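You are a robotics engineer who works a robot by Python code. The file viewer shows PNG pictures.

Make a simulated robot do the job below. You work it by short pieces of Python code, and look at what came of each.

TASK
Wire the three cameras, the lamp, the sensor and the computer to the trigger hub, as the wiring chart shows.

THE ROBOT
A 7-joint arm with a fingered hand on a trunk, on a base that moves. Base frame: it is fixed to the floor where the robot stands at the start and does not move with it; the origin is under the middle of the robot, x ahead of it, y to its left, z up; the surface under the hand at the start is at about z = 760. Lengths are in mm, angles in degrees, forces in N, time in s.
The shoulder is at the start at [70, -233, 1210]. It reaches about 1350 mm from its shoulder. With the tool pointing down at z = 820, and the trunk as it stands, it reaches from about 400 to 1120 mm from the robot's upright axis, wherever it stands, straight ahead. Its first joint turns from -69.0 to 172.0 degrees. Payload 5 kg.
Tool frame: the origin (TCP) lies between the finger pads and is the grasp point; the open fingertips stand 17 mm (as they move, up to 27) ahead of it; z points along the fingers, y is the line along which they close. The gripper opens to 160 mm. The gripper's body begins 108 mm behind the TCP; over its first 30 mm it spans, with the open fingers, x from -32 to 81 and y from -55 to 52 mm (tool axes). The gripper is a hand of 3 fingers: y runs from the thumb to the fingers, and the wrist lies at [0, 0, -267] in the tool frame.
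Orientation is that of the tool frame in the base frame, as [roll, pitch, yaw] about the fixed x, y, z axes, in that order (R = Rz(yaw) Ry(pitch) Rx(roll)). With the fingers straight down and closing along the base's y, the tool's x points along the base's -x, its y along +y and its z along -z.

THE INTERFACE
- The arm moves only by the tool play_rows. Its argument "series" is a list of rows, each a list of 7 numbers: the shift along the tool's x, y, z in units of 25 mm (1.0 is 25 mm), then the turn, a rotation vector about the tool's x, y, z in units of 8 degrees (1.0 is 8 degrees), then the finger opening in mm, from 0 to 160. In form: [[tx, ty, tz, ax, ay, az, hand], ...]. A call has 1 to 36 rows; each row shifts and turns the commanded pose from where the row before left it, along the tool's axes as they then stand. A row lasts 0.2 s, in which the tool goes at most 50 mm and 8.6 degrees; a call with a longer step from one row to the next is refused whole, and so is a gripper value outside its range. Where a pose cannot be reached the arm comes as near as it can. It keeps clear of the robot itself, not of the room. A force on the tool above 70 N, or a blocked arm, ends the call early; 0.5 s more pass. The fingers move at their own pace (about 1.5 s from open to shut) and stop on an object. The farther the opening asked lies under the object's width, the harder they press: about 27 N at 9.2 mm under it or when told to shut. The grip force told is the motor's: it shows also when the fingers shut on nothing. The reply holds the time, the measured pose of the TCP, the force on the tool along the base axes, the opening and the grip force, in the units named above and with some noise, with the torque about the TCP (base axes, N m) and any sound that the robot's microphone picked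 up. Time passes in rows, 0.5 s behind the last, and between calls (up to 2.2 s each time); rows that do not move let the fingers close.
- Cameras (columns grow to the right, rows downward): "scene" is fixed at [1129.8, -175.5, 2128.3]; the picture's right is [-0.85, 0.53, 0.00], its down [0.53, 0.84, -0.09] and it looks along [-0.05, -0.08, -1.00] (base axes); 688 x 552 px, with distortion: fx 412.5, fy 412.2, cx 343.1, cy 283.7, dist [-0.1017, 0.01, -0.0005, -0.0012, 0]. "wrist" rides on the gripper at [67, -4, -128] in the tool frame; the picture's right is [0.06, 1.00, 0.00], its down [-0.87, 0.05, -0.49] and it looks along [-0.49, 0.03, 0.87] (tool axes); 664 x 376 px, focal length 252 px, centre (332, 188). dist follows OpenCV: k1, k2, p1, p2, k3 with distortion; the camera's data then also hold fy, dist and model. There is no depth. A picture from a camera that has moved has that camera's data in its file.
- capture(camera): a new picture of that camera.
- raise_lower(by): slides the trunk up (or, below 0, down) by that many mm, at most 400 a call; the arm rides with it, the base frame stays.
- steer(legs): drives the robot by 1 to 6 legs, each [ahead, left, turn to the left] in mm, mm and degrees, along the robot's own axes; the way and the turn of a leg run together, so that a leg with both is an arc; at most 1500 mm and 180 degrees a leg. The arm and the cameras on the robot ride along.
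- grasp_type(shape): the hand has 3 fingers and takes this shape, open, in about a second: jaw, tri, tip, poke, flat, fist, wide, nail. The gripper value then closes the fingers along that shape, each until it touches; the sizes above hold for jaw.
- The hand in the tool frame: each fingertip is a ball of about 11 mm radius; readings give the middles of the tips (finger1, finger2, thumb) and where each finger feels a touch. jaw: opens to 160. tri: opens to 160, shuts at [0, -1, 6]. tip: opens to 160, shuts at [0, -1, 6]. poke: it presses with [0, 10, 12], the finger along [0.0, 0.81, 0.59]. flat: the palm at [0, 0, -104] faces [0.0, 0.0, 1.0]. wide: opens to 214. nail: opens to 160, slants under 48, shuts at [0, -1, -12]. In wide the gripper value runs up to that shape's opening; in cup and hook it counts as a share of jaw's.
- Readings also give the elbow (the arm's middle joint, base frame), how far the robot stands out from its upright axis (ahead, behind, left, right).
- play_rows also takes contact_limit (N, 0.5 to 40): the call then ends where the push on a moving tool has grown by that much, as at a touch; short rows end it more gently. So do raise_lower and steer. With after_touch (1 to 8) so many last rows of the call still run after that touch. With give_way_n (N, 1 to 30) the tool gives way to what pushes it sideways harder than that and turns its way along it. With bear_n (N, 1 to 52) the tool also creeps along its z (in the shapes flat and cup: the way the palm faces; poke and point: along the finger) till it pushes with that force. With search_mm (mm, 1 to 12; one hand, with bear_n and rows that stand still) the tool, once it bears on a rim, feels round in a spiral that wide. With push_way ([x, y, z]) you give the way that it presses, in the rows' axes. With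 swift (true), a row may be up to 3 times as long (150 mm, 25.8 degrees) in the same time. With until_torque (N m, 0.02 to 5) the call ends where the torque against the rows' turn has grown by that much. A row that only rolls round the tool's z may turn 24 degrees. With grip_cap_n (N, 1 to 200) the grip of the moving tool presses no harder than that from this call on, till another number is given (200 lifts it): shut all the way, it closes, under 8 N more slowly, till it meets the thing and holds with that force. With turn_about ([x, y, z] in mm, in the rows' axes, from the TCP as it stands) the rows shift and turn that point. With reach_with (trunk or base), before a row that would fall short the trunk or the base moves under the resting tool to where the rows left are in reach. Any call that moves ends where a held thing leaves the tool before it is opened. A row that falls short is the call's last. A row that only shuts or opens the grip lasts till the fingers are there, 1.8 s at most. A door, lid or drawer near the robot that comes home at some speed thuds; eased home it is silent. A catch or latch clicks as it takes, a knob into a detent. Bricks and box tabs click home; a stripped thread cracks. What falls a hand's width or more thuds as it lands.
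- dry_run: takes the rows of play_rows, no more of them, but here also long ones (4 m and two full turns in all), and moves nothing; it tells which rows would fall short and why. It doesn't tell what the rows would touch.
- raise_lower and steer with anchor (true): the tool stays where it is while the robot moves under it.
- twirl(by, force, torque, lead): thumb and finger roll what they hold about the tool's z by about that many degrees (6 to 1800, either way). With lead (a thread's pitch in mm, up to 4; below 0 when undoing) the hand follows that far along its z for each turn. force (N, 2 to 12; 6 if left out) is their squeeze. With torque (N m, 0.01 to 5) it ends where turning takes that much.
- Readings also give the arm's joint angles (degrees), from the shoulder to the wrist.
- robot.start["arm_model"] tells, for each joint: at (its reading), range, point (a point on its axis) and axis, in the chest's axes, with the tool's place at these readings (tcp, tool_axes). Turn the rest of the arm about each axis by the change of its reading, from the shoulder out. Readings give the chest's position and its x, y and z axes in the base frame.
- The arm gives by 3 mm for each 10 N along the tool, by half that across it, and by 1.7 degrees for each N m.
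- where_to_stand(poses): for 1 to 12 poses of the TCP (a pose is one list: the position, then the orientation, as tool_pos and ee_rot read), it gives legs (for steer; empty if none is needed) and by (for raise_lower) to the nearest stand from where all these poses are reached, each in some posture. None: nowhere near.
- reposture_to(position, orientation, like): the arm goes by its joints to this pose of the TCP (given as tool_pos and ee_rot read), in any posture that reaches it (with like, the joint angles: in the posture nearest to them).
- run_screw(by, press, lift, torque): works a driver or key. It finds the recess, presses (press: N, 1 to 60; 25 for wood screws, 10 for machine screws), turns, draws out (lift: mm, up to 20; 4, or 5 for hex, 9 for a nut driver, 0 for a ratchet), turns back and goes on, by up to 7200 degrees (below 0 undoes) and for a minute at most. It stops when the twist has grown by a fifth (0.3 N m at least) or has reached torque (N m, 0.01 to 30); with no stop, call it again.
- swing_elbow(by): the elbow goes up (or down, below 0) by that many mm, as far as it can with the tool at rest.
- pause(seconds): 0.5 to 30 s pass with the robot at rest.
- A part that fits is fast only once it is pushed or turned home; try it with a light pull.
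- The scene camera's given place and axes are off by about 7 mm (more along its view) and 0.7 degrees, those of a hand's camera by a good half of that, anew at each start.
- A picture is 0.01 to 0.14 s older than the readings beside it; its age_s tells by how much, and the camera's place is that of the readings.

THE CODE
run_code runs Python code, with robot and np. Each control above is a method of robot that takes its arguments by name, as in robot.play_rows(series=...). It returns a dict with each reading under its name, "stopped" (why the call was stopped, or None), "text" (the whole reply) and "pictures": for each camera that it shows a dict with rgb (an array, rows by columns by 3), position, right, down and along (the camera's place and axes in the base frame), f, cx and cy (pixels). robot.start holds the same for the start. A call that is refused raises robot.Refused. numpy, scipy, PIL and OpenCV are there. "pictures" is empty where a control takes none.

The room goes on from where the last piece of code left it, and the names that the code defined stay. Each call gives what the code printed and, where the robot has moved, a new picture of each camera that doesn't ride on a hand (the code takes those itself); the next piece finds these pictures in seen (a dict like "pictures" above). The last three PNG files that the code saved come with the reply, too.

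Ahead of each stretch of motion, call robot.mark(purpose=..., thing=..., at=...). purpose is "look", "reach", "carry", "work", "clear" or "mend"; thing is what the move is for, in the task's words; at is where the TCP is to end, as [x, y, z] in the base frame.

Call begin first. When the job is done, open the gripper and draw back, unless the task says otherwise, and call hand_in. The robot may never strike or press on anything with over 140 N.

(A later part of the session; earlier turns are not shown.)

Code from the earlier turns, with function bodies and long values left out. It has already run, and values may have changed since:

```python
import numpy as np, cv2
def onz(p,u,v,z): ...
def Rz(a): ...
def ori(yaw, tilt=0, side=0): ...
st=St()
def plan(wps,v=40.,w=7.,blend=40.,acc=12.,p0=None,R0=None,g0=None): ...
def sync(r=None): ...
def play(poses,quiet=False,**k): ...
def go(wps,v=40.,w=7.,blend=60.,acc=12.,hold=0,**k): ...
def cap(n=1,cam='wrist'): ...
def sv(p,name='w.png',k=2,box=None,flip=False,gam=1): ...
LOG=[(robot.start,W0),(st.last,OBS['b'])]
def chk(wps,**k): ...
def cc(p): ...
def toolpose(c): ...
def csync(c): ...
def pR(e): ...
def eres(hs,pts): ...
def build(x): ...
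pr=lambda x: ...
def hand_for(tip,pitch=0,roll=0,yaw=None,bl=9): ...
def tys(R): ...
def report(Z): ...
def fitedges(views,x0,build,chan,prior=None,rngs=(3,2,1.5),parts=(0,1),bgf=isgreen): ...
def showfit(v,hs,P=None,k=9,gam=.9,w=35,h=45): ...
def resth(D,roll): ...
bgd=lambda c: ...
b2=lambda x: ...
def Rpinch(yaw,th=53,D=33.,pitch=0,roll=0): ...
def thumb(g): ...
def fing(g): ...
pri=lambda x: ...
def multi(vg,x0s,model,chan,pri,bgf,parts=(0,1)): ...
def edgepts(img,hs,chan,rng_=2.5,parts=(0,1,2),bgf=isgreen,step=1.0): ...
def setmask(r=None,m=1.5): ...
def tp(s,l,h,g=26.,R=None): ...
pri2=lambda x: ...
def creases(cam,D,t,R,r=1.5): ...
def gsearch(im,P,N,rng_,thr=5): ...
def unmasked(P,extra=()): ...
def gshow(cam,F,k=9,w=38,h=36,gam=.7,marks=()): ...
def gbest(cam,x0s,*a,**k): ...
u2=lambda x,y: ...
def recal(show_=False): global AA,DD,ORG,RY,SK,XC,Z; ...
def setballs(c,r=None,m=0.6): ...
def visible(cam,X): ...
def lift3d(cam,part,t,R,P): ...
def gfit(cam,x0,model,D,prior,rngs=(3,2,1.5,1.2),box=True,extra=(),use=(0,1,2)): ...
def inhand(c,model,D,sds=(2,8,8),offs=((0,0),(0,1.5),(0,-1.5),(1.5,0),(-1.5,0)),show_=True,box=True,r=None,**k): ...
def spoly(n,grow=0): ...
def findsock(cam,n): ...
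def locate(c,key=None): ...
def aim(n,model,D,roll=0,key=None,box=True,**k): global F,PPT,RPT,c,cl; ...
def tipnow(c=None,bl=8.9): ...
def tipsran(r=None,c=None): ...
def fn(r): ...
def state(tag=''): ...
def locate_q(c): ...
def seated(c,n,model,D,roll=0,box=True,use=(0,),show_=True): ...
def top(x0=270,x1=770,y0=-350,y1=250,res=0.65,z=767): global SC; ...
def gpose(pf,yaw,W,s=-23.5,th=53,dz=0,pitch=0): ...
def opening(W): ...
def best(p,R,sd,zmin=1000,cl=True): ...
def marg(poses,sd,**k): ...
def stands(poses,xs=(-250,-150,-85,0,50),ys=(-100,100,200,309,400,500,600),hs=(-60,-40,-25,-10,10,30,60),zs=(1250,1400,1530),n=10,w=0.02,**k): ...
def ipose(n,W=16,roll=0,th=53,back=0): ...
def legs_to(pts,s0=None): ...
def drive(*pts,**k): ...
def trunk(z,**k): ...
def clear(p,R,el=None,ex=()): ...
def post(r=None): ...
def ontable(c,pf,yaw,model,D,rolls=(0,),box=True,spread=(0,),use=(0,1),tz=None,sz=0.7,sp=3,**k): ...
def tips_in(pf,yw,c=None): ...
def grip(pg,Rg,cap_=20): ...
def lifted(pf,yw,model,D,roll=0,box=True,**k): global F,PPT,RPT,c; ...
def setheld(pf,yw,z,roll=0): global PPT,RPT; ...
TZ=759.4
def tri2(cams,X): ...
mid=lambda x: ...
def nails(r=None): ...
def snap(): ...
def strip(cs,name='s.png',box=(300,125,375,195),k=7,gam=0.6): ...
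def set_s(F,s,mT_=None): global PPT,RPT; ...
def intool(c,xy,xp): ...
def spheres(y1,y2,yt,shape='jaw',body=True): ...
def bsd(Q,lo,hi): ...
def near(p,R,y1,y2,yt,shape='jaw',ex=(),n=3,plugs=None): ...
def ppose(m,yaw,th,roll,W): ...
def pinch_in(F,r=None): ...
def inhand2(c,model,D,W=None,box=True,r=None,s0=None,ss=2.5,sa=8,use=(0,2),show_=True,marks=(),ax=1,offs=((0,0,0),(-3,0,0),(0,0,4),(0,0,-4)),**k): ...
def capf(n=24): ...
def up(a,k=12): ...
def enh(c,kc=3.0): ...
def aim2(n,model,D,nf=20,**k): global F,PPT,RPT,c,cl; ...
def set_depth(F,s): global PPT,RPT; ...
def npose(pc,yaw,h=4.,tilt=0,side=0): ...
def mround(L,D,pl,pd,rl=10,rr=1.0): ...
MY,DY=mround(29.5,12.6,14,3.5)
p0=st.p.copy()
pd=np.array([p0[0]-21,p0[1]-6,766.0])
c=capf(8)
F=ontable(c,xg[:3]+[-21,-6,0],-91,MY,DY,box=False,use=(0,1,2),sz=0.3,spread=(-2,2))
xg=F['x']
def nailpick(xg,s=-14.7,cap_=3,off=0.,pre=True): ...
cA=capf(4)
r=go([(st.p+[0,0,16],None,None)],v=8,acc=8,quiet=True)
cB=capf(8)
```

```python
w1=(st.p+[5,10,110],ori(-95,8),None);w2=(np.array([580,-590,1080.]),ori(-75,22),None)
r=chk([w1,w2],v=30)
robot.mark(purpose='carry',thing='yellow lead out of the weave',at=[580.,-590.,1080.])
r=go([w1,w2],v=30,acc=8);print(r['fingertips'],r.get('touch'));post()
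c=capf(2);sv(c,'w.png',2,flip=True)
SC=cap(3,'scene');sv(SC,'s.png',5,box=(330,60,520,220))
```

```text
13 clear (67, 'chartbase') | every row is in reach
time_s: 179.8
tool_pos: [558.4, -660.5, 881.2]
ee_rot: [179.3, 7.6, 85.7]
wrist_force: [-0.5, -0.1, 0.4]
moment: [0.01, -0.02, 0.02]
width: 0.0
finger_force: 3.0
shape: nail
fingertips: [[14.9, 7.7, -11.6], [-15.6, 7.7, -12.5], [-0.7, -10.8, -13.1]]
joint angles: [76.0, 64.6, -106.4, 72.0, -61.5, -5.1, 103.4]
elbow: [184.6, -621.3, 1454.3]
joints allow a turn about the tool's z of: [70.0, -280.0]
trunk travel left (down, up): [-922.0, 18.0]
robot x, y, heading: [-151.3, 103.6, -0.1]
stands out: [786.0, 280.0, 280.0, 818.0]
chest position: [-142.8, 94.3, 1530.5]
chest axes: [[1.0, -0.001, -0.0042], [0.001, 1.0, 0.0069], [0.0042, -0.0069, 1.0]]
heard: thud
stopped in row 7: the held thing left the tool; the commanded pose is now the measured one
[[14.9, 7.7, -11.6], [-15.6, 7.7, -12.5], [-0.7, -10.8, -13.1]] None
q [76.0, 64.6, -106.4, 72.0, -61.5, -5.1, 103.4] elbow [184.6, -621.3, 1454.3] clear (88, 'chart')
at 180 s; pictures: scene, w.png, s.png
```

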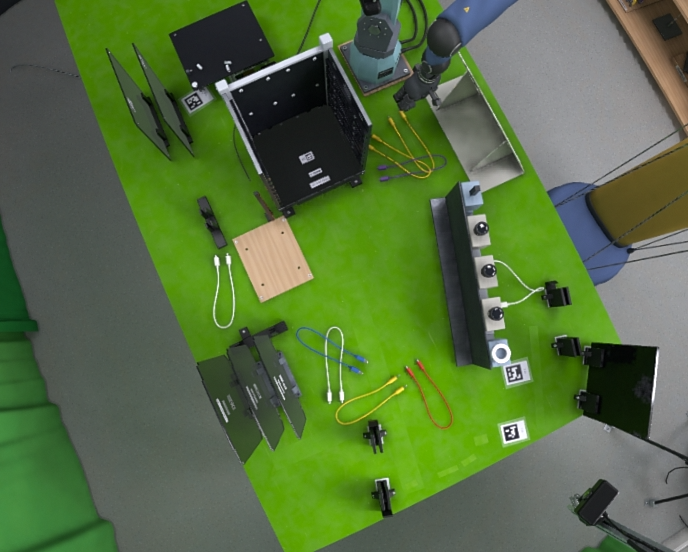

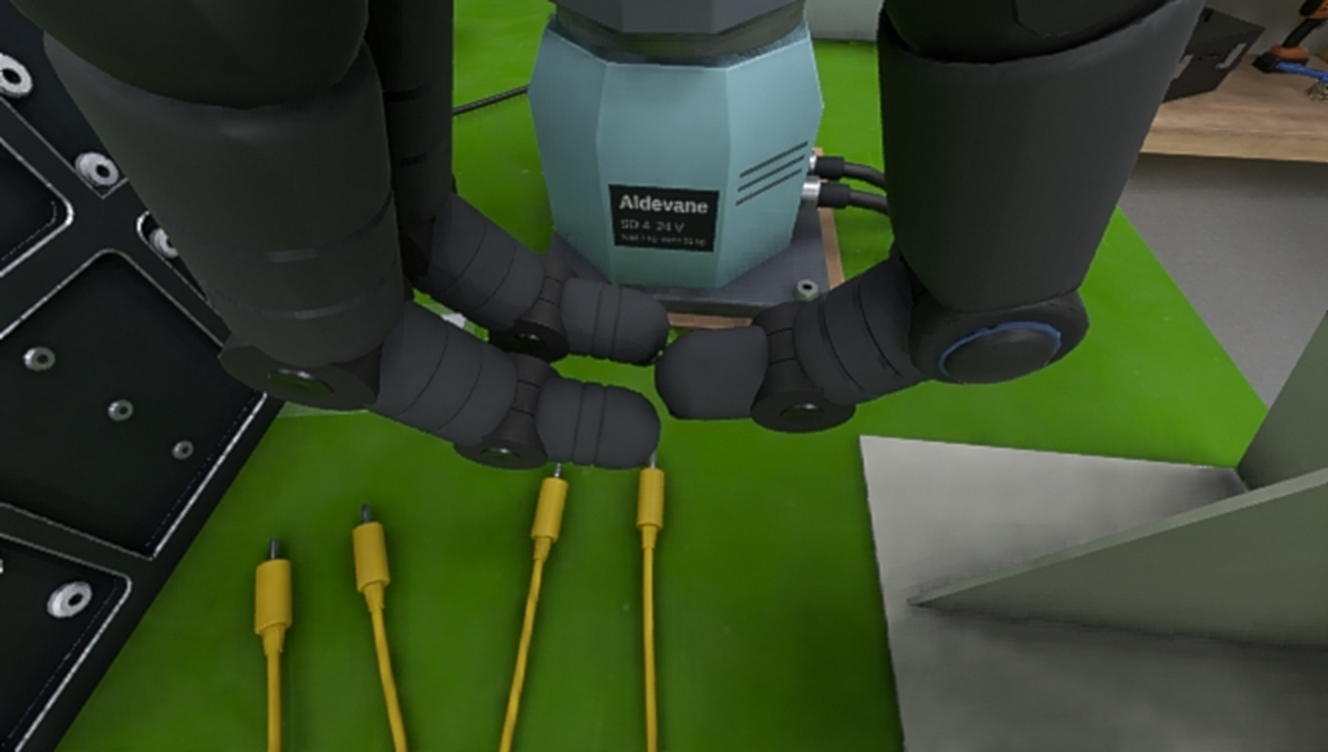

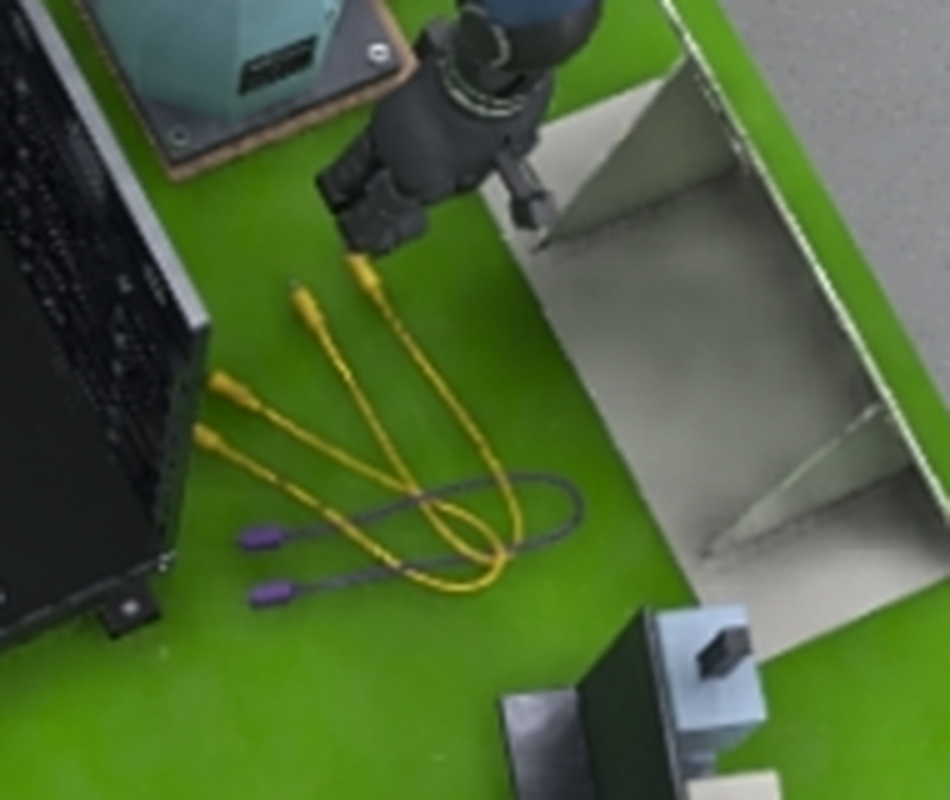

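```python
c=capf(12);LOG.append((st.last,c));vg=cc(c);csync(c)
g=[onz(vg,*u2(*xy),TZ+6.3) for xy in((652,468),(650,527),(555,478),(544,538))];print(g)
yy=lambda a,b:np.degrees(np.arctan2(*(a-b)[1::-1]))
F=ontable(c,g[2],yy(g[2],g[3]),MY,DY,box=False,use=(0,1,2),sz=0.3,spread=(-2,2));xn=F['x']
F=ontable(c,g[0],yy(g[0],g[1]),MY,DY,box=False,use=(0,1,2),sz=0.3,spread=(-2,2));xg=F['x']
print('neighbour in plug frame',Rz(-xg[3])@(xn[:3]-xg[:3]))
```

```text
[array([ 563.09, -696.07,  765.7 ]), array([ 564.09, -665.3 ,  765.7 ]), array([ 612.06, -691.21,  765.7 ]), array([ 613.72, -660.75,  765.7 ])]
sc 74 [ 611.53 -688.9   765.42  -94.48    0.      0.  ] sd [0.1  0.25 0.29 0.63 2.29 0.01] ran [-592.01 -207.33  765.42]
sc 59 [ 563.17 -693.54  765.43  -92.28    0.     -0.  ] sd [0.08 0.29 0.3  0.26 2.57 0.01] ran [-616.03 -165.09  765.43]
neighbour in plug frame [-6.56 48.14 -0.02]
at 180 s; pictures: f.png
```

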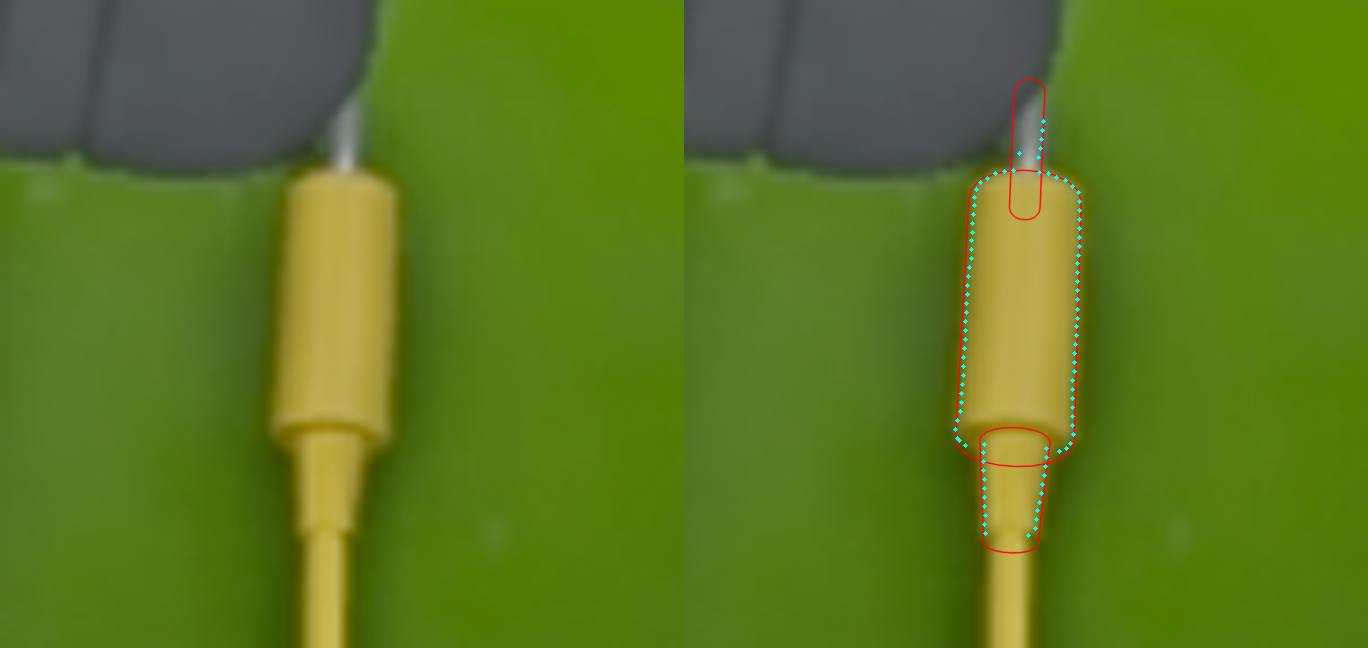

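```python
Rp=Rz(xg[3]);pc_=xg[:3]+Rp@[-15,0,0]
Rg=ori(xg[3]-2)
w1=(npose(pc_+Rp@[0,1,0],xg[3],h=20)[0],Rg,22.);w2=(npose(pc_+Rp@[0,0,0],xg[3],h=8.5)[0],Rg,22.);w3=(npose(pc_+Rp@[0,-10,0],xg[3],h=7)[0],Rg,22.);w4=(npose(pc_+Rp@[0,-16,0],xg[3],h=0.5)[0],Rg,22.)
robot.mark(purpose='mend',thing='dropped yellow plug',at=[float(v) for v in w4[0]])
ps=plan([w1],v=35)+plan([w2,w3,w4],v=7,acc=7,blend=3,p0=w1[0],R0=Rg,g0=22.)
r=play(ps,quiet=True);print(fn(r),r['tool_pos'],r['fingertips'],r.get('touch'))
c=capf(6);F=ontable(c,xg[:3]+Rp@[0,-12,0],xg[3]-3,MY,DY,box=False,use=(0,1,2),sz=0.3,spread=(-2,2));x=F['x'];print(tips_in(x[:3],x[3]))
```

```text
[-0.25 -0.66 -0.5 ] [546.7, -677.6, 760.7] [[15.1, 20.4, -11.5], [-15.4, 20.8, -12.3], [0.7, -23.3, -12.8]] None
sc 101 [ 551.67 -694.35  766.19  -95.55    3.12    0.  ] sd [0.04 0.17 0.22 0.12 0.62 0.01] ran [-621.47 -154.93  766.19]
[[-31.61  13.4   12.38]
 [ -1.13  14.41  13.11]
 [-16.34 -30.    13.65]]
at 182 s; pictures: scene, f.png
```

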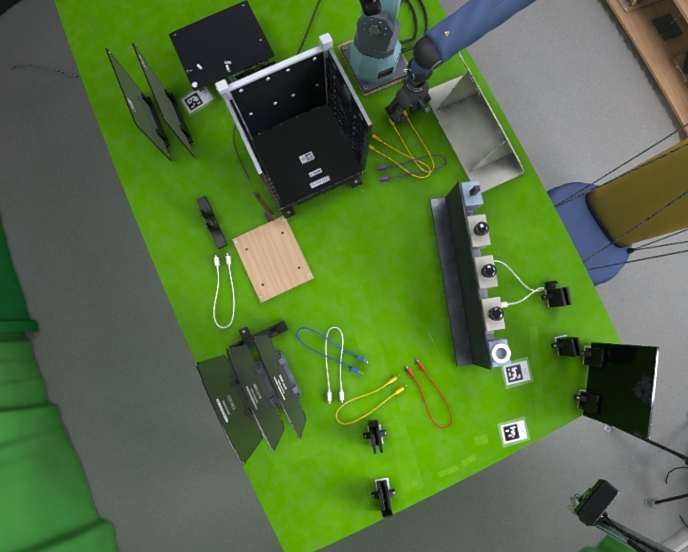

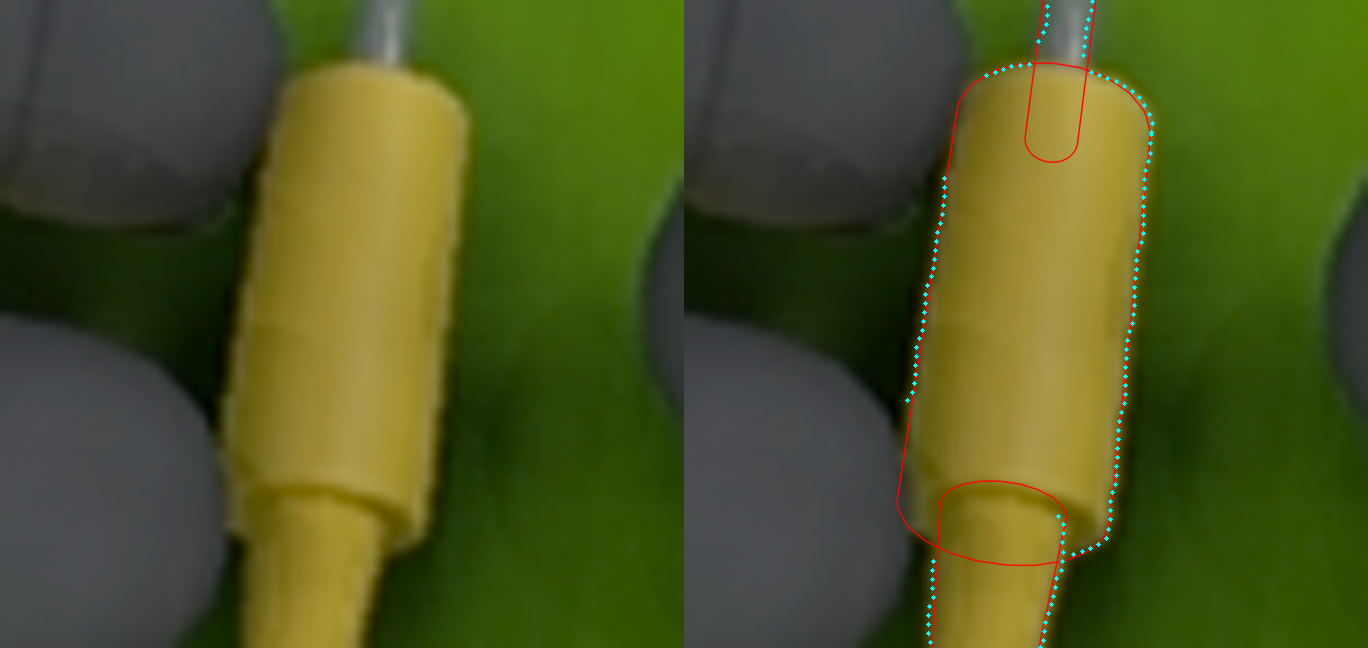

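```python
r=go([(st.p+Rz(x[3])@[0.8,1,0]-[0,0,4.0],None,None)],v=3,acc=3,hold=2,quiet=True);print('down',fn(r),r['tool_pos'],r.get('touch'))
r=play([(st.p,st.R,0.)]*2,grip_cap_n=6,quiet=True);print('shut',fn(r),r['finger_force'],r['fingertips'],r.get('touch'))
cs=[capf(3)]
r=go([(st.p+[0,0,12],None,None)],v=8,acc=8,quiet=True);print(r['time_s'],r['finger_force'],r['fingertips'],r.get('touch'));cs.append(capf(3))
r=robot.pause(seconds=1.5);st.last=r;print(r['time_s'],r['finger_force'],r['fingertips'],r.get('touch'));cs.append(capf(3))
r=play([(st.p,st.R,0.)]*1,grip_cap_n=12,quiet=True);print(r['time_s'],r['finger_force'],r['fingertips'],r.get('touch'));cs.append(capf(3))
r=robot.pause(seconds=1.5);st.last=r;print(r['time_s'],r['finger_force'],r['fingertips'],r.get('touch'));cs.append(capf(3))
strip(cs,box=(305,125,365,225),k=6)
p_,R_=toolpose(cs[0]);RPT=R_.T@pR([x[3],0,0]);PPT=np.array([-15,-1,-6.])
for c_ in cs:
    F=inhand(c_,MY,DY,box=False,show_=False,sds=(0.7,5,.01));print('   ',F['PPT'],F['RPT'][:,0])
```

```text
down [1.44 1.26 5.28] [547.2, -677.2, 758.4] [[15.1, 17.6, -1.5], [-15.8, 18.5, -1.8], [0.5, -22.0, -1.3]]
shut [0.53 0.18 6.01] 5.7 [[15.2, 14.1, -11.9], [-14.8, 13.3, -12.4], [0.0, -16.9, -14.4]] [[14.4, 12.5, -3.9], [-15.0, 10.3, -4.5], [0.1, -11.0, -6.7]]
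185.3 6.1 [[15.2, 14.1, -11.9], [-14.8, 13.3, -12.4], [-0.7, -15.3, -13.6]] [[13.5, 4.4, -8.8], [-15.0, 5.3, -9.7], [-0.7, -5.5, -11.1]]
186.8 5.9 [[14.7, 13.5, -12.9], [-14.8, 13.3, -12.4], [-0.7, -15.3, -13.6]] [[12.6, 5.6, -9.0], [-15.1, 4.1, -9.3], [0.2, -8.0, -10.8]]
187.5 12.3 [[14.7, 13.5, -12.9], [-14.5, 12.1, -10.9], [-0.5, -15.5, -13.0]] [[12.1, 5.4, -10.2], [-15.1, 4.3, -9.0], [0.3, -7.1, -10.1]]
189.0 8.0 [[14.7, 12.4, -11.7], [-14.5, 12.1, -10.9], [-0.5, -15.5, -13.0]] [[11.6, 6.0, -9.1], [-14.6, 3.9, -9.1], [-0.6, -7.3, -9.8]]
sc 61 a,n,z [-623.01 -149.45  764.74] ypr [-72.64   2.53  -0.  ] sd [0.04 0.26 0.37 0.11 0.64 0.01] moved [ 0.13 -0.46  1.8 ] [-1.22  2.53 -0.  ]
    [-15.11  -1.46  -7.8 ] [-1.   -0.04  0.04]
sc 60 a,n,z [-623.78 -148.3   776.41] ypr [-71.55   1.48   0.05] sd [0.04 0.25 0.36 0.12 0.62 0.01] moved [0.2  0.13 2.28] [-0.24  1.47  0.  ]
    [-15.19  -0.87  -8.28] [-1.   -0.02  0.02]
sc 62 a,n,z [-622.55 -149.4   775.29] ypr [-71.63   1.45   0.08] sd [0.04 0.28 0.4  0.11 0.71 0.01] moved [ 0.03 -0.2   2.25] [-0.36  1.46  0.  ]
    [-15.02  -1.2   -8.25] [-1.   -0.02  0.02]
sc 61 a,n,z [-622.56 -149.32  774.7 ] ypr [-72.33   3.03   0.08] sd [0.04 0.25 0.36 0.11 0.63 0.01] moved [ 0.02 -0.28  1.65] [-1.06  3.03  0.  ]
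    [-15.01  -1.28  -7.65] [-1.   -0.04  0.05]
sc 63 a,n,z [-622.74 -149.4   773.86] ypr [-71.88   2.65   0.08] sd [0.04 0.26 0.36 0.11 0.67 0.01] moved [ 0.22 -0.26  0.91] [-0.61  2.65  0.  ]
    [-15.21  -1.26  -6.92] [-1.   -0.03  0.04]
at 189 s; pictures: scene, s.png
```

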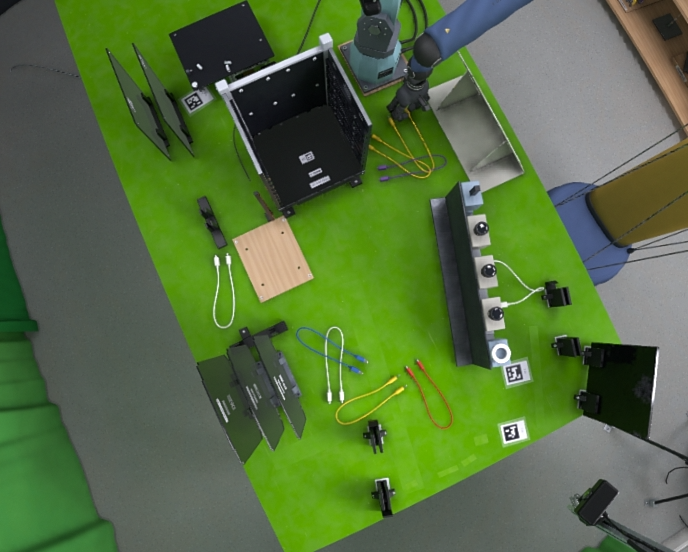

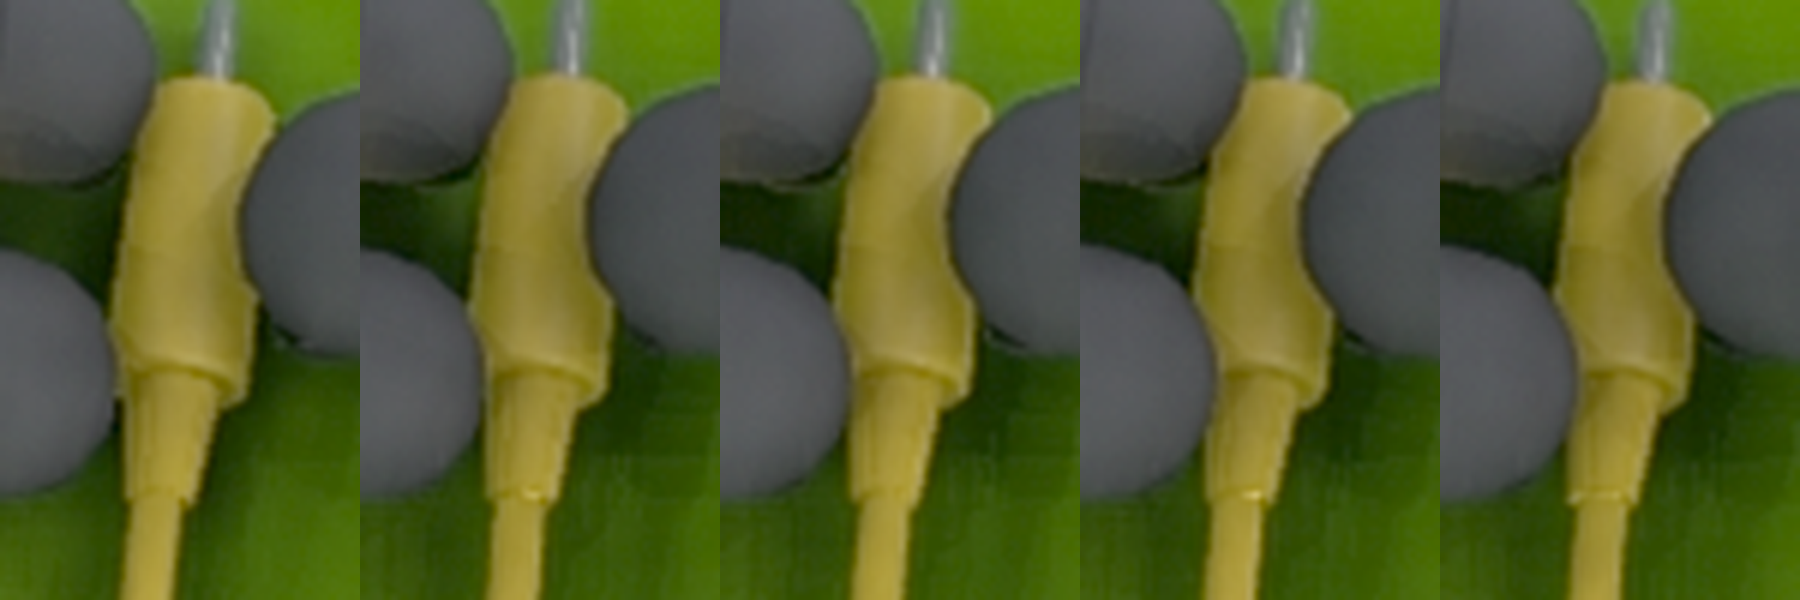

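```python
RPT,PPT=F['RPT'],F['PPT'];p0=st.p.copy()
w1=(p0+[2,6,40],ori(-96,22),None);w2=(p0+[6,28,100],ori(-92,42),None)
r=chk([w1,w2],v=20)
robot.mark(purpose='carry',thing='yellow lead out of the weave',at=[float(v) for v in w2[0]])
r=go([w1,w2],v=20,acc=7,grip_cap_n=6);print(r['fingertips'],r.get('touch'));post()
c=capf(3);strip([cs[-1],c],box=(305,125,365,225),k=6,name='s2.png');F=inhand(c,MY,DY,box=False,show_=False,sds=(0.7,8,.01));print('   ',F['PPT'],F['RPT'][:,0])
SC=cap(3,'scene');sv(SC,'s.png',5,box=(330,60,520,220))
```

```text
8 clear (56, 'chartbase') | every row is in reach
t 191.3 pos [553.2, -649.8, 869.0] rot [179.5, 42.1, 87.9] F [-0.7, 0.2, 0.2] M [0.01, -0.03, 0.02] w 4.7 gf 4.4 stop None
[[15.1, 12.4, -10.8], [-14.5, 12.1, -10.9], [-0.5, -15.5, -13.0]] [[12.2, 4.3, -8.2], [-14.3, 3.8, -8.3], [0.0, -7.4, -8.2]]
q [75.1, 53.1, -115.1, 76.2, -74.0, -37.6, 124.7] elbow [267.4, -559.7, 1420.8] clear (67, 'chart')
sc 48 a,n,z [-590.2  -140.57  882.37] ypr [-69.97 -37.42   1.85] sd [0.05 0.53 0.15 0.15 0.68 0.01] moved [ 1.05  0.02 -2.67] [ 0.31  2.22 -0.  ]
    [-16.14  -1.27  -4.2 ] [-1.   -0.03  0.08]
at 191 s; pictures: scene, s2.png, s.png
```

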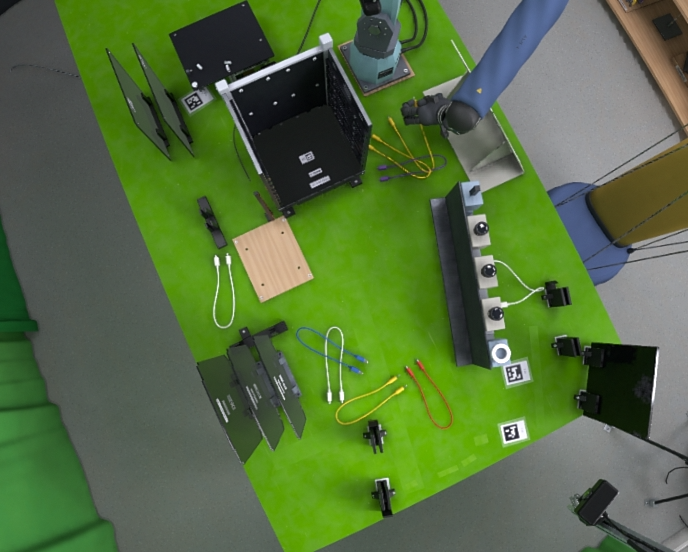

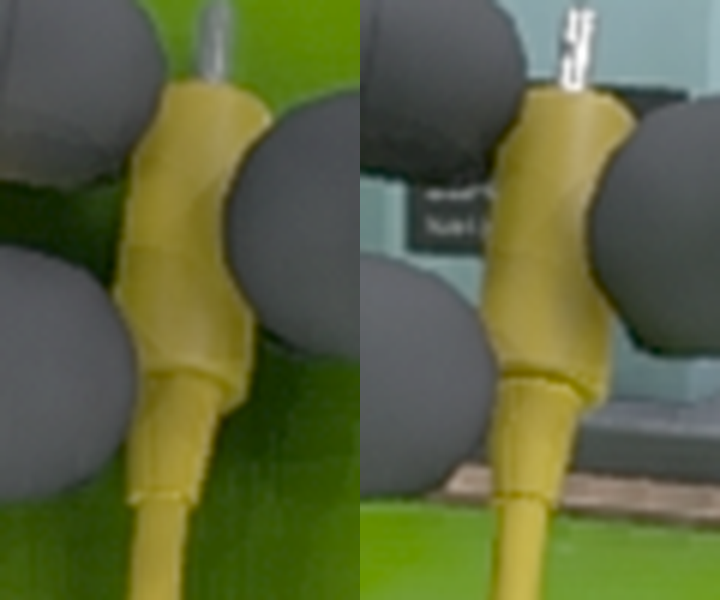

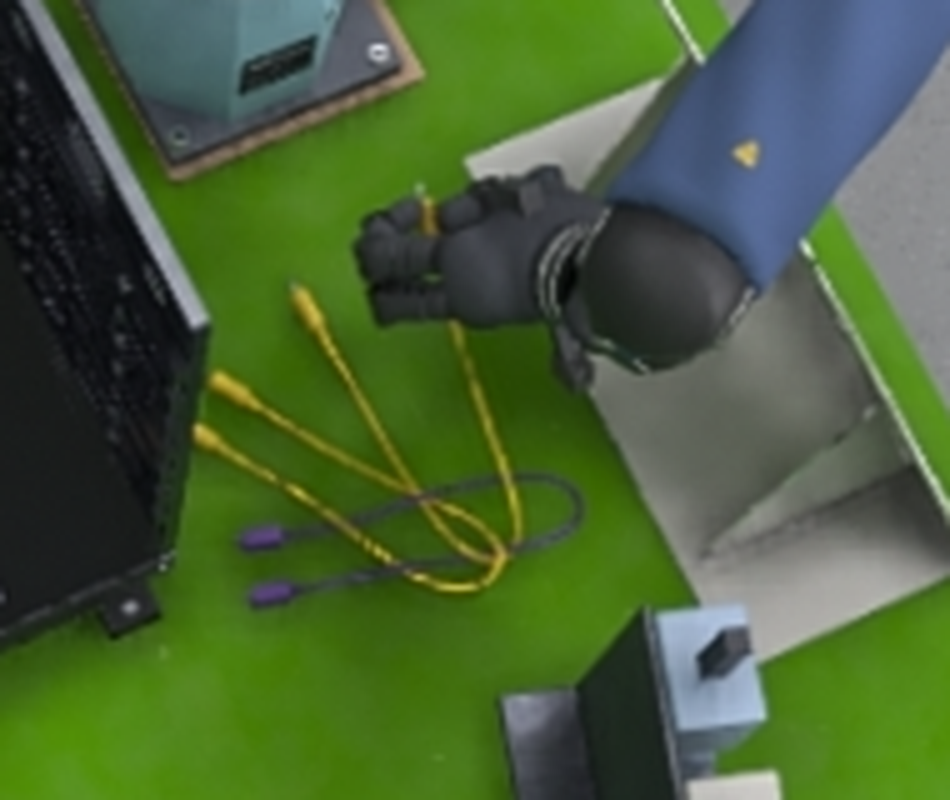

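```python
cs=[c]
for i in range(3):
    r=robot.pause(seconds=1.5);st.last=r;print(r['time_s'],r['finger_force'],r['fingertips'],r.get('touch'),r['stopped']);cs.append(capf(3))
    if r['stopped']:break
strip(cs,box=(305,125,365,225),k=6)
RPT,PPT=F['RPT'],F['PPT']
for c_ in cs[1:]:
    F=inhand(c_,MY,DY,box=False,show_=False,sds=(0.5,5,.01));print('   ',F['PPT'],F['RPT'][:,0])
```

```text
192.8 5.8 [[15.2, 11.3, -12.3], [-14.5, 12.1, -10.9], [-0.1, -14.7, -12.8]] [[10.8, 3.9, -2.9], [-12.1, 4.2, -1.2], [-3.1, -6.9, -4.6]] None
194.3 6.1 [[15.2, 11.3, -12.3], [-14.5, 12.1, -10.9], [-0.1, -14.7, -12.8]] [[10.7, 3.5, -2.9], [-12.9, 5.0, -2.8], [-3.4, -6.4, -4.4]] None
195.8 6.1 [[15.2, 11.3, -12.3], [-14.5, 12.1, -10.9], [-0.1, -14.7, -12.8]] [[10.9, 3.9, -3.2], [-12.1, 5.9, -1.5], [-2.7, -6.9, -4.2]] None
sc 45 a,n,z [-592.44 -141.66  879.79] ypr [-67.51 -33.86   1.81] sd [0.04 0.51 0.15 0.14 0.69 0.01] moved [ 0.43  0.26 -3.5 ] [ 2.47  3.58 -0.  ]
    [-16.29  -1.01  -0.68] [-0.99  0.01  0.14]
sc 42 a,n,z [-592.27 -141.71  879.96] ypr [-67.28 -35.55   1.8 ] sd [0.05 0.51 0.15 0.16 0.68 0.01] moved [ 0.42  0.36 -3.29] [2.69 1.89 0.  ]
    [-16.3   -0.91  -0.89] [-0.99  0.01  0.12]
sc 43 a,n,z [-591.73 -140.95  879.86] ypr [-68.5  -31.94   1.8 ] sd [0.05 0.51 0.14 0.16 0.59 0.01] moved [-0.25 -0.16 -2.89] [1.48 5.5  0.  ]
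    [-15.65  -1.41  -1.35] [-0.98 -0.01  0.18]
at 196 s; pictures: scene, s.png
```

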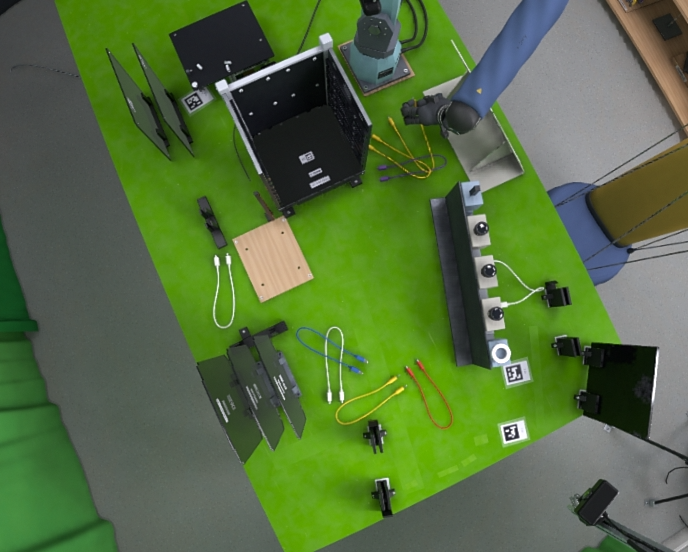

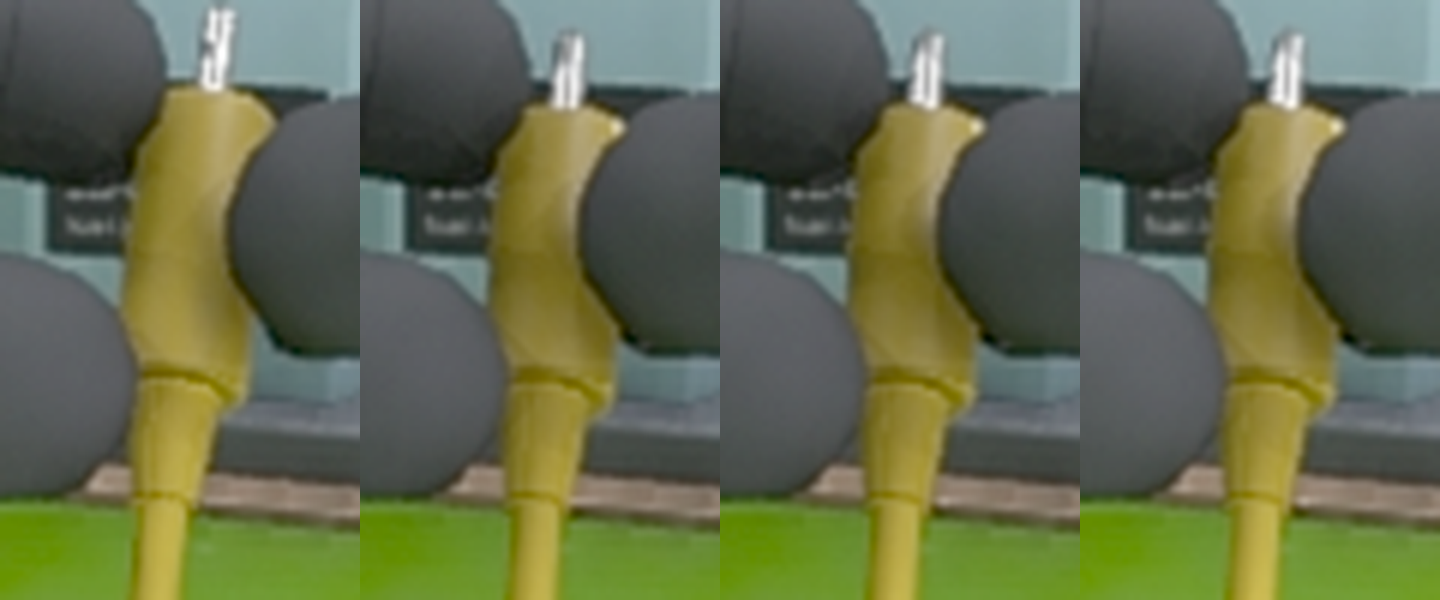

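```python
RPT,PPT=F['RPT'],F['PPT']
w1=(np.array([565,-590,970.]),ori(-85,58),None);w2=(np.array([585,-530,1080.]),ori(-65,68),None)
r=chk([w1,w2],v=22)
robot.mark(purpose='carry',thing='yellow lead out of the weave',at=[float(v) for v in w2[0]])
r=go([w1,w2],v=22,acc=7,grip_cap_n=10);print(r['fingertips'],r.get('touch'));post()
c=capf(3);strip([cs[-1],c],box=(305,125,365,225),k=6,name='s2.png')
SC=cap(3,'scene');sv(SC,'s.png',5,box=(330,60,520,220))
```

```text
13 clear (62, 'chart') | would fall short: row 8, 9, 10, 11, 12 (row 8: joint 3, 5 at its end (1 is at the shoulder); short by 11.0 mm and 2.0 degrees; another posture of the arm reaches the last pose; with reach_with the robot looks for a place from whic
t 198.2 pos [569.8, -577.7, 993.0] rot [178.8, 59.5, 98.7] F [0.5, 0.5, -0.4] M [0.03, 0.01, 0.0] w 3.4 gf 9.9 stop None
[[15.2, 11.3, -12.3], [-14.5, 12.1, -10.9], [-0.1, -14.7, -12.8]] [[9.7, 3.6, -3.4], [-12.9, 5.2, -2.0], [-4.4, -6.8, -2.8]]
q [95.0, 37.9, -146.9, 92.5, -84.7, -37.7, 151.1] elbow [377.5, -458.4, 1538.1] clear (64, 'chart')
at 198 s; pictures: scene, s2.png, s.png
```

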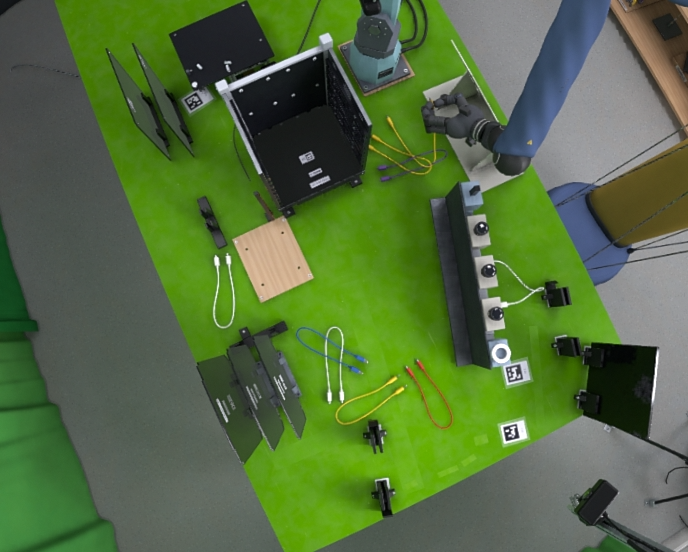

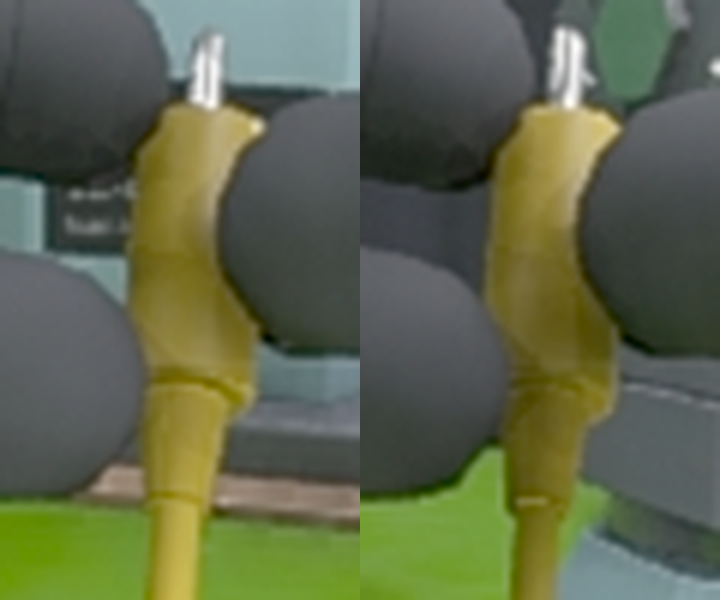

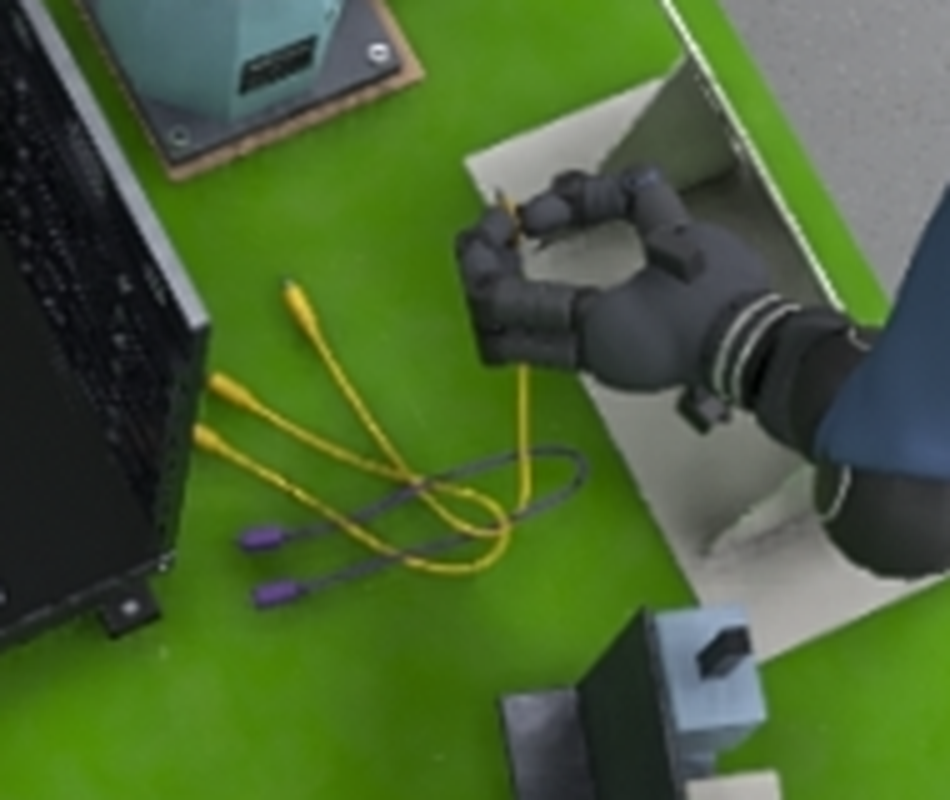

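```python
sync()
def ok(wps,**k):
    r=chk(wps,**k);return 'every row is in reach' in r['text']
def sgo(wps,**k):
    if not ok(wps,**{a:b for a,b in k.items() if a in('v','w','blend','acc')}): raise RuntimeError('out of reach')
    return go(wps,**k)
w1=(np.array([585,-545,1060.]),ori(-58,58),None);w2=(np.array([610,-510,1170.]),ori(-35,58),None)
robot.mark(purpose='carry',thing='yellow lead out of the weave',at=[float(v) for v in w2[0]])
r=sgo([w1,w2],v=24,acc=8);print(r['fingertips'],r.get('touch'));post()
c=capf(3);strip([cs[-1],c],box=(305,125,365,225),k=6,name='s2.png')
SC=cap(3,'scene');sv(SC,'s.png',5,box=(330,60,520,220))
```

```text
11 clear (56, 'chart') | every row is in reach
t 201.6 pos [610.0, -509.1, 1169.6] rot [-179.6, 58.1, 145.0] F [-0.4, 1.1, -0.3] M [-0.03, 0.05, 0.02] w 3.4 gf 9.8 stop None
[[15.2, 11.3, -12.3], [-14.5, 12.1, -10.9], [-0.1, -14.7, -12.8]] [[9.7, 4.9, -3.7], [-13.3, 4.9, -1.9], [-3.6, -7.0, -2.8]]
q [106.1, 73.6, -128.1, 120.1, -46.6, -63.6, 64.4] elbow [104.2, -658.9, 1565.2] clear (147, 'chart')
at 202 s; pictures: scene, s2.png, s.png
```

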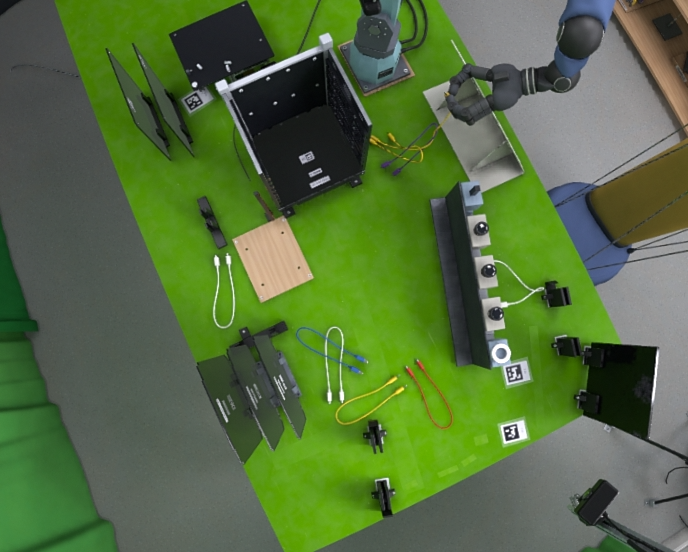

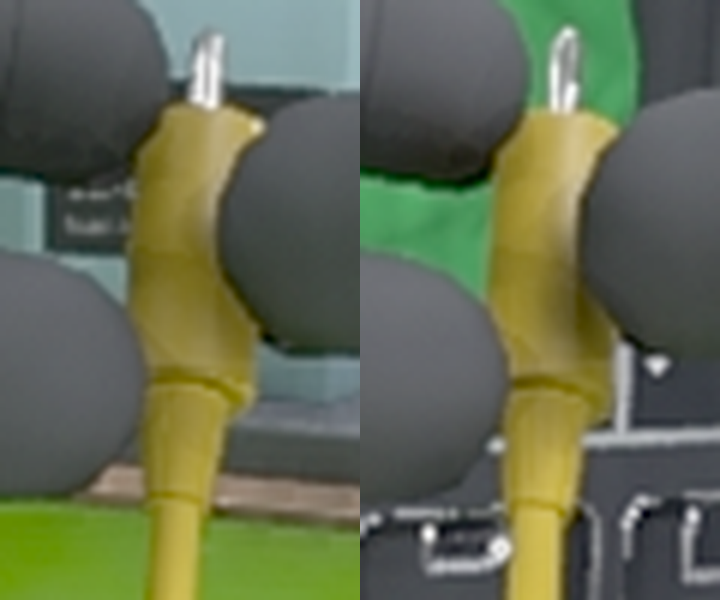

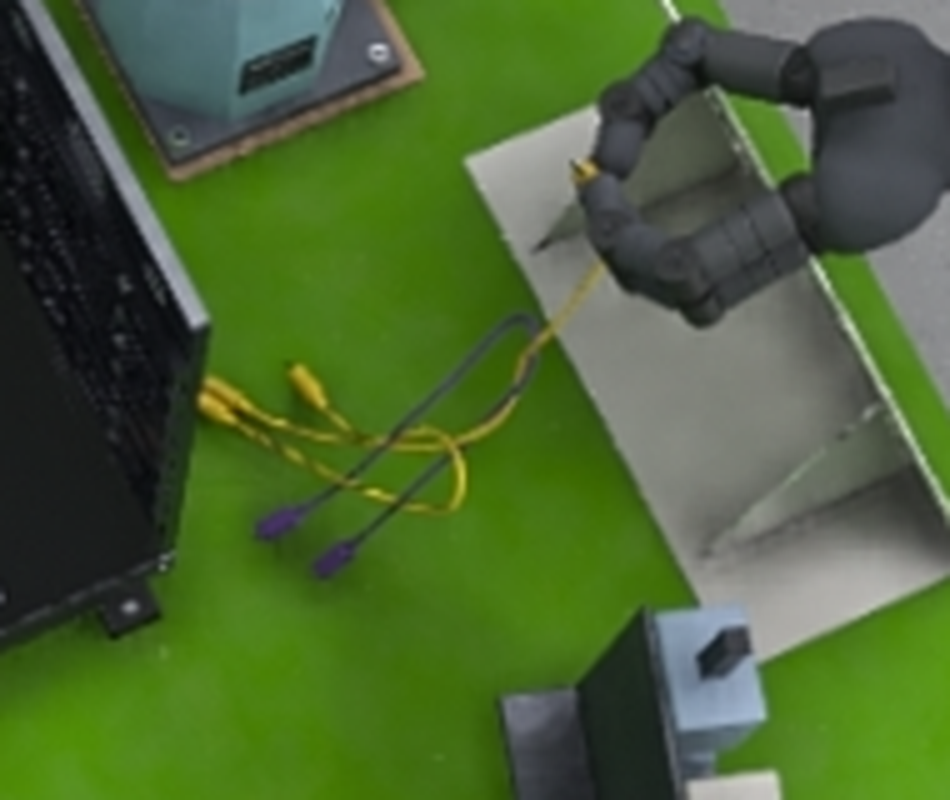

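```python
w2=(np.array([660,-455,1290.]),ori(-26,60),None)
robot.mark(purpose='carry',thing='yellow lead out of the weave',at=[float(v) for v in w2[0]])
r=sgo([w2],v=24,acc=8,hold=2);print(r['fingertips'],r.get('touch'),r.get('heard'));post()
c=capf(3);strip([cs[-1],c],box=(305,125,365,225),k=6,name='s2.png')
SC=cap(3,'scene');sv(SC,'s.png',5,box=(330,60,520,220))
```

```text
8 clear (154, 'chart') | every row is in reach
t 203.8 pos [659.5, -454.0, 1288.4] rot [-179.9, 59.9, 154.0] F [-0.5, 0.1, -1.4] M [-0.01, 0.0, -0.01] w 3.5 gf 10.1 stop None
[[15.2, 11.3, -12.3], [-14.5, 12.1, -10.9], [-0.1, -14.7, -12.8]] [[9.8, 3.5, -3.1], [-12.5, 5.1, -1.5], [-3.5, -7.4, -2.9]] None
q [111.8, 72.6, -118.8, 122.2, -55.3, -55.5, 61.0] elbow [112.5, -655.6, 1585.5] clear (266, 'chart')
at 204 s; pictures: scene, s2.png, s.png
```

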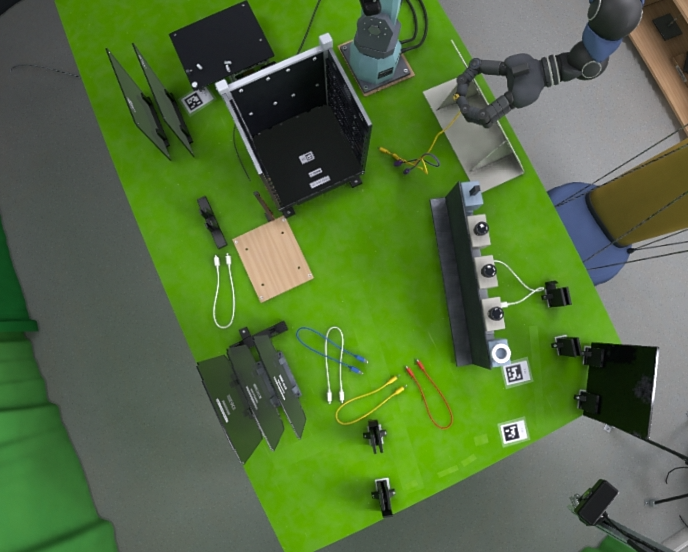

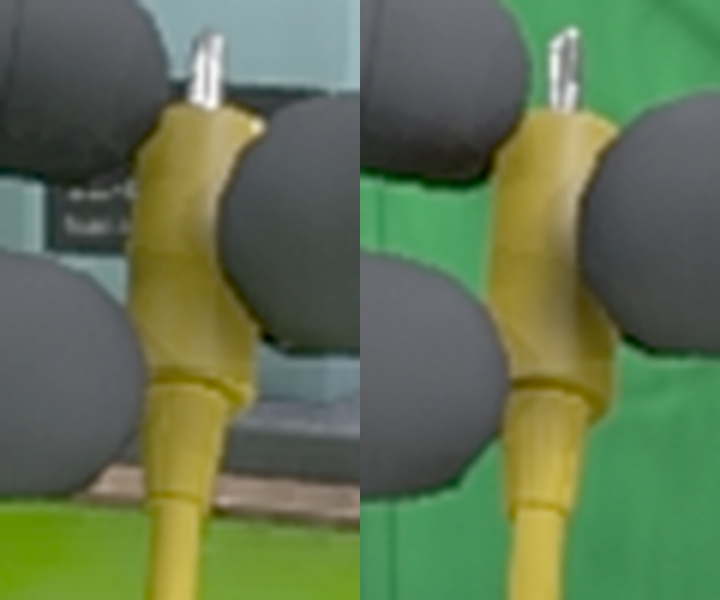

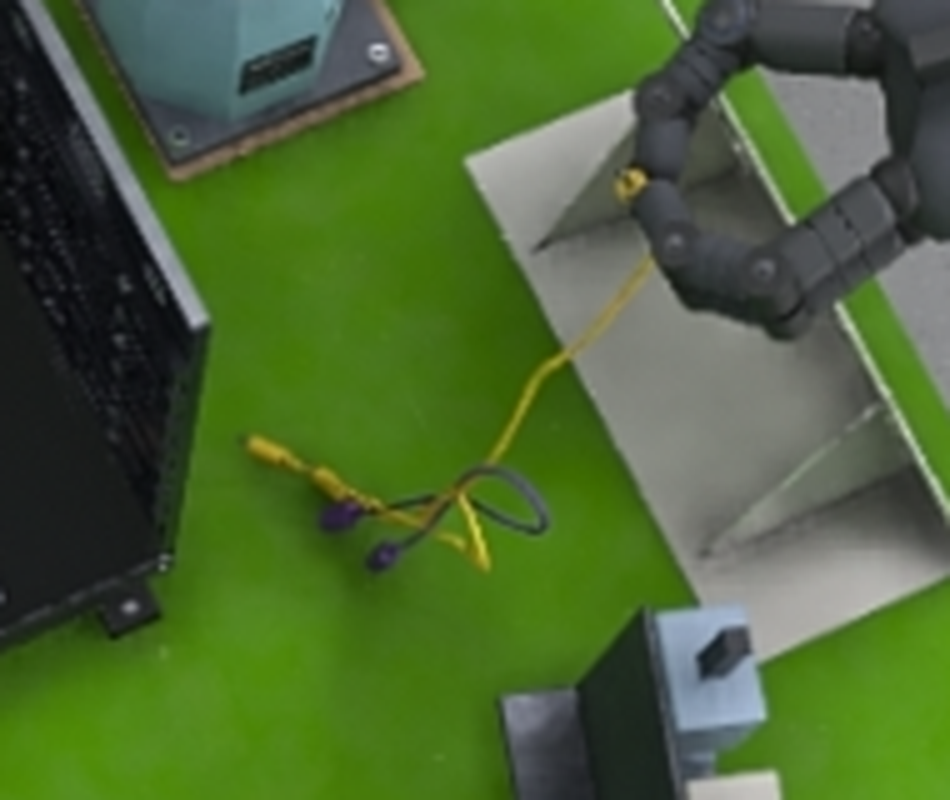

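```python
SC=cap(24,'scene');sv(SC,'s.png',14,box=(372,118,456,184),gam=0.8)
print(onz(SC,330+250/5,60+443/5,766),onz(SC,330+340/5,60+518/5,790),onz(SC,330+380/5,60+558/5,790))
```

```text
[ 704.8  -612.67  766.  ] [ 689.43 -527.85  790.  ] [ 681.86 -489.92  790.  ]
at 204 s; pictures: s.png
```

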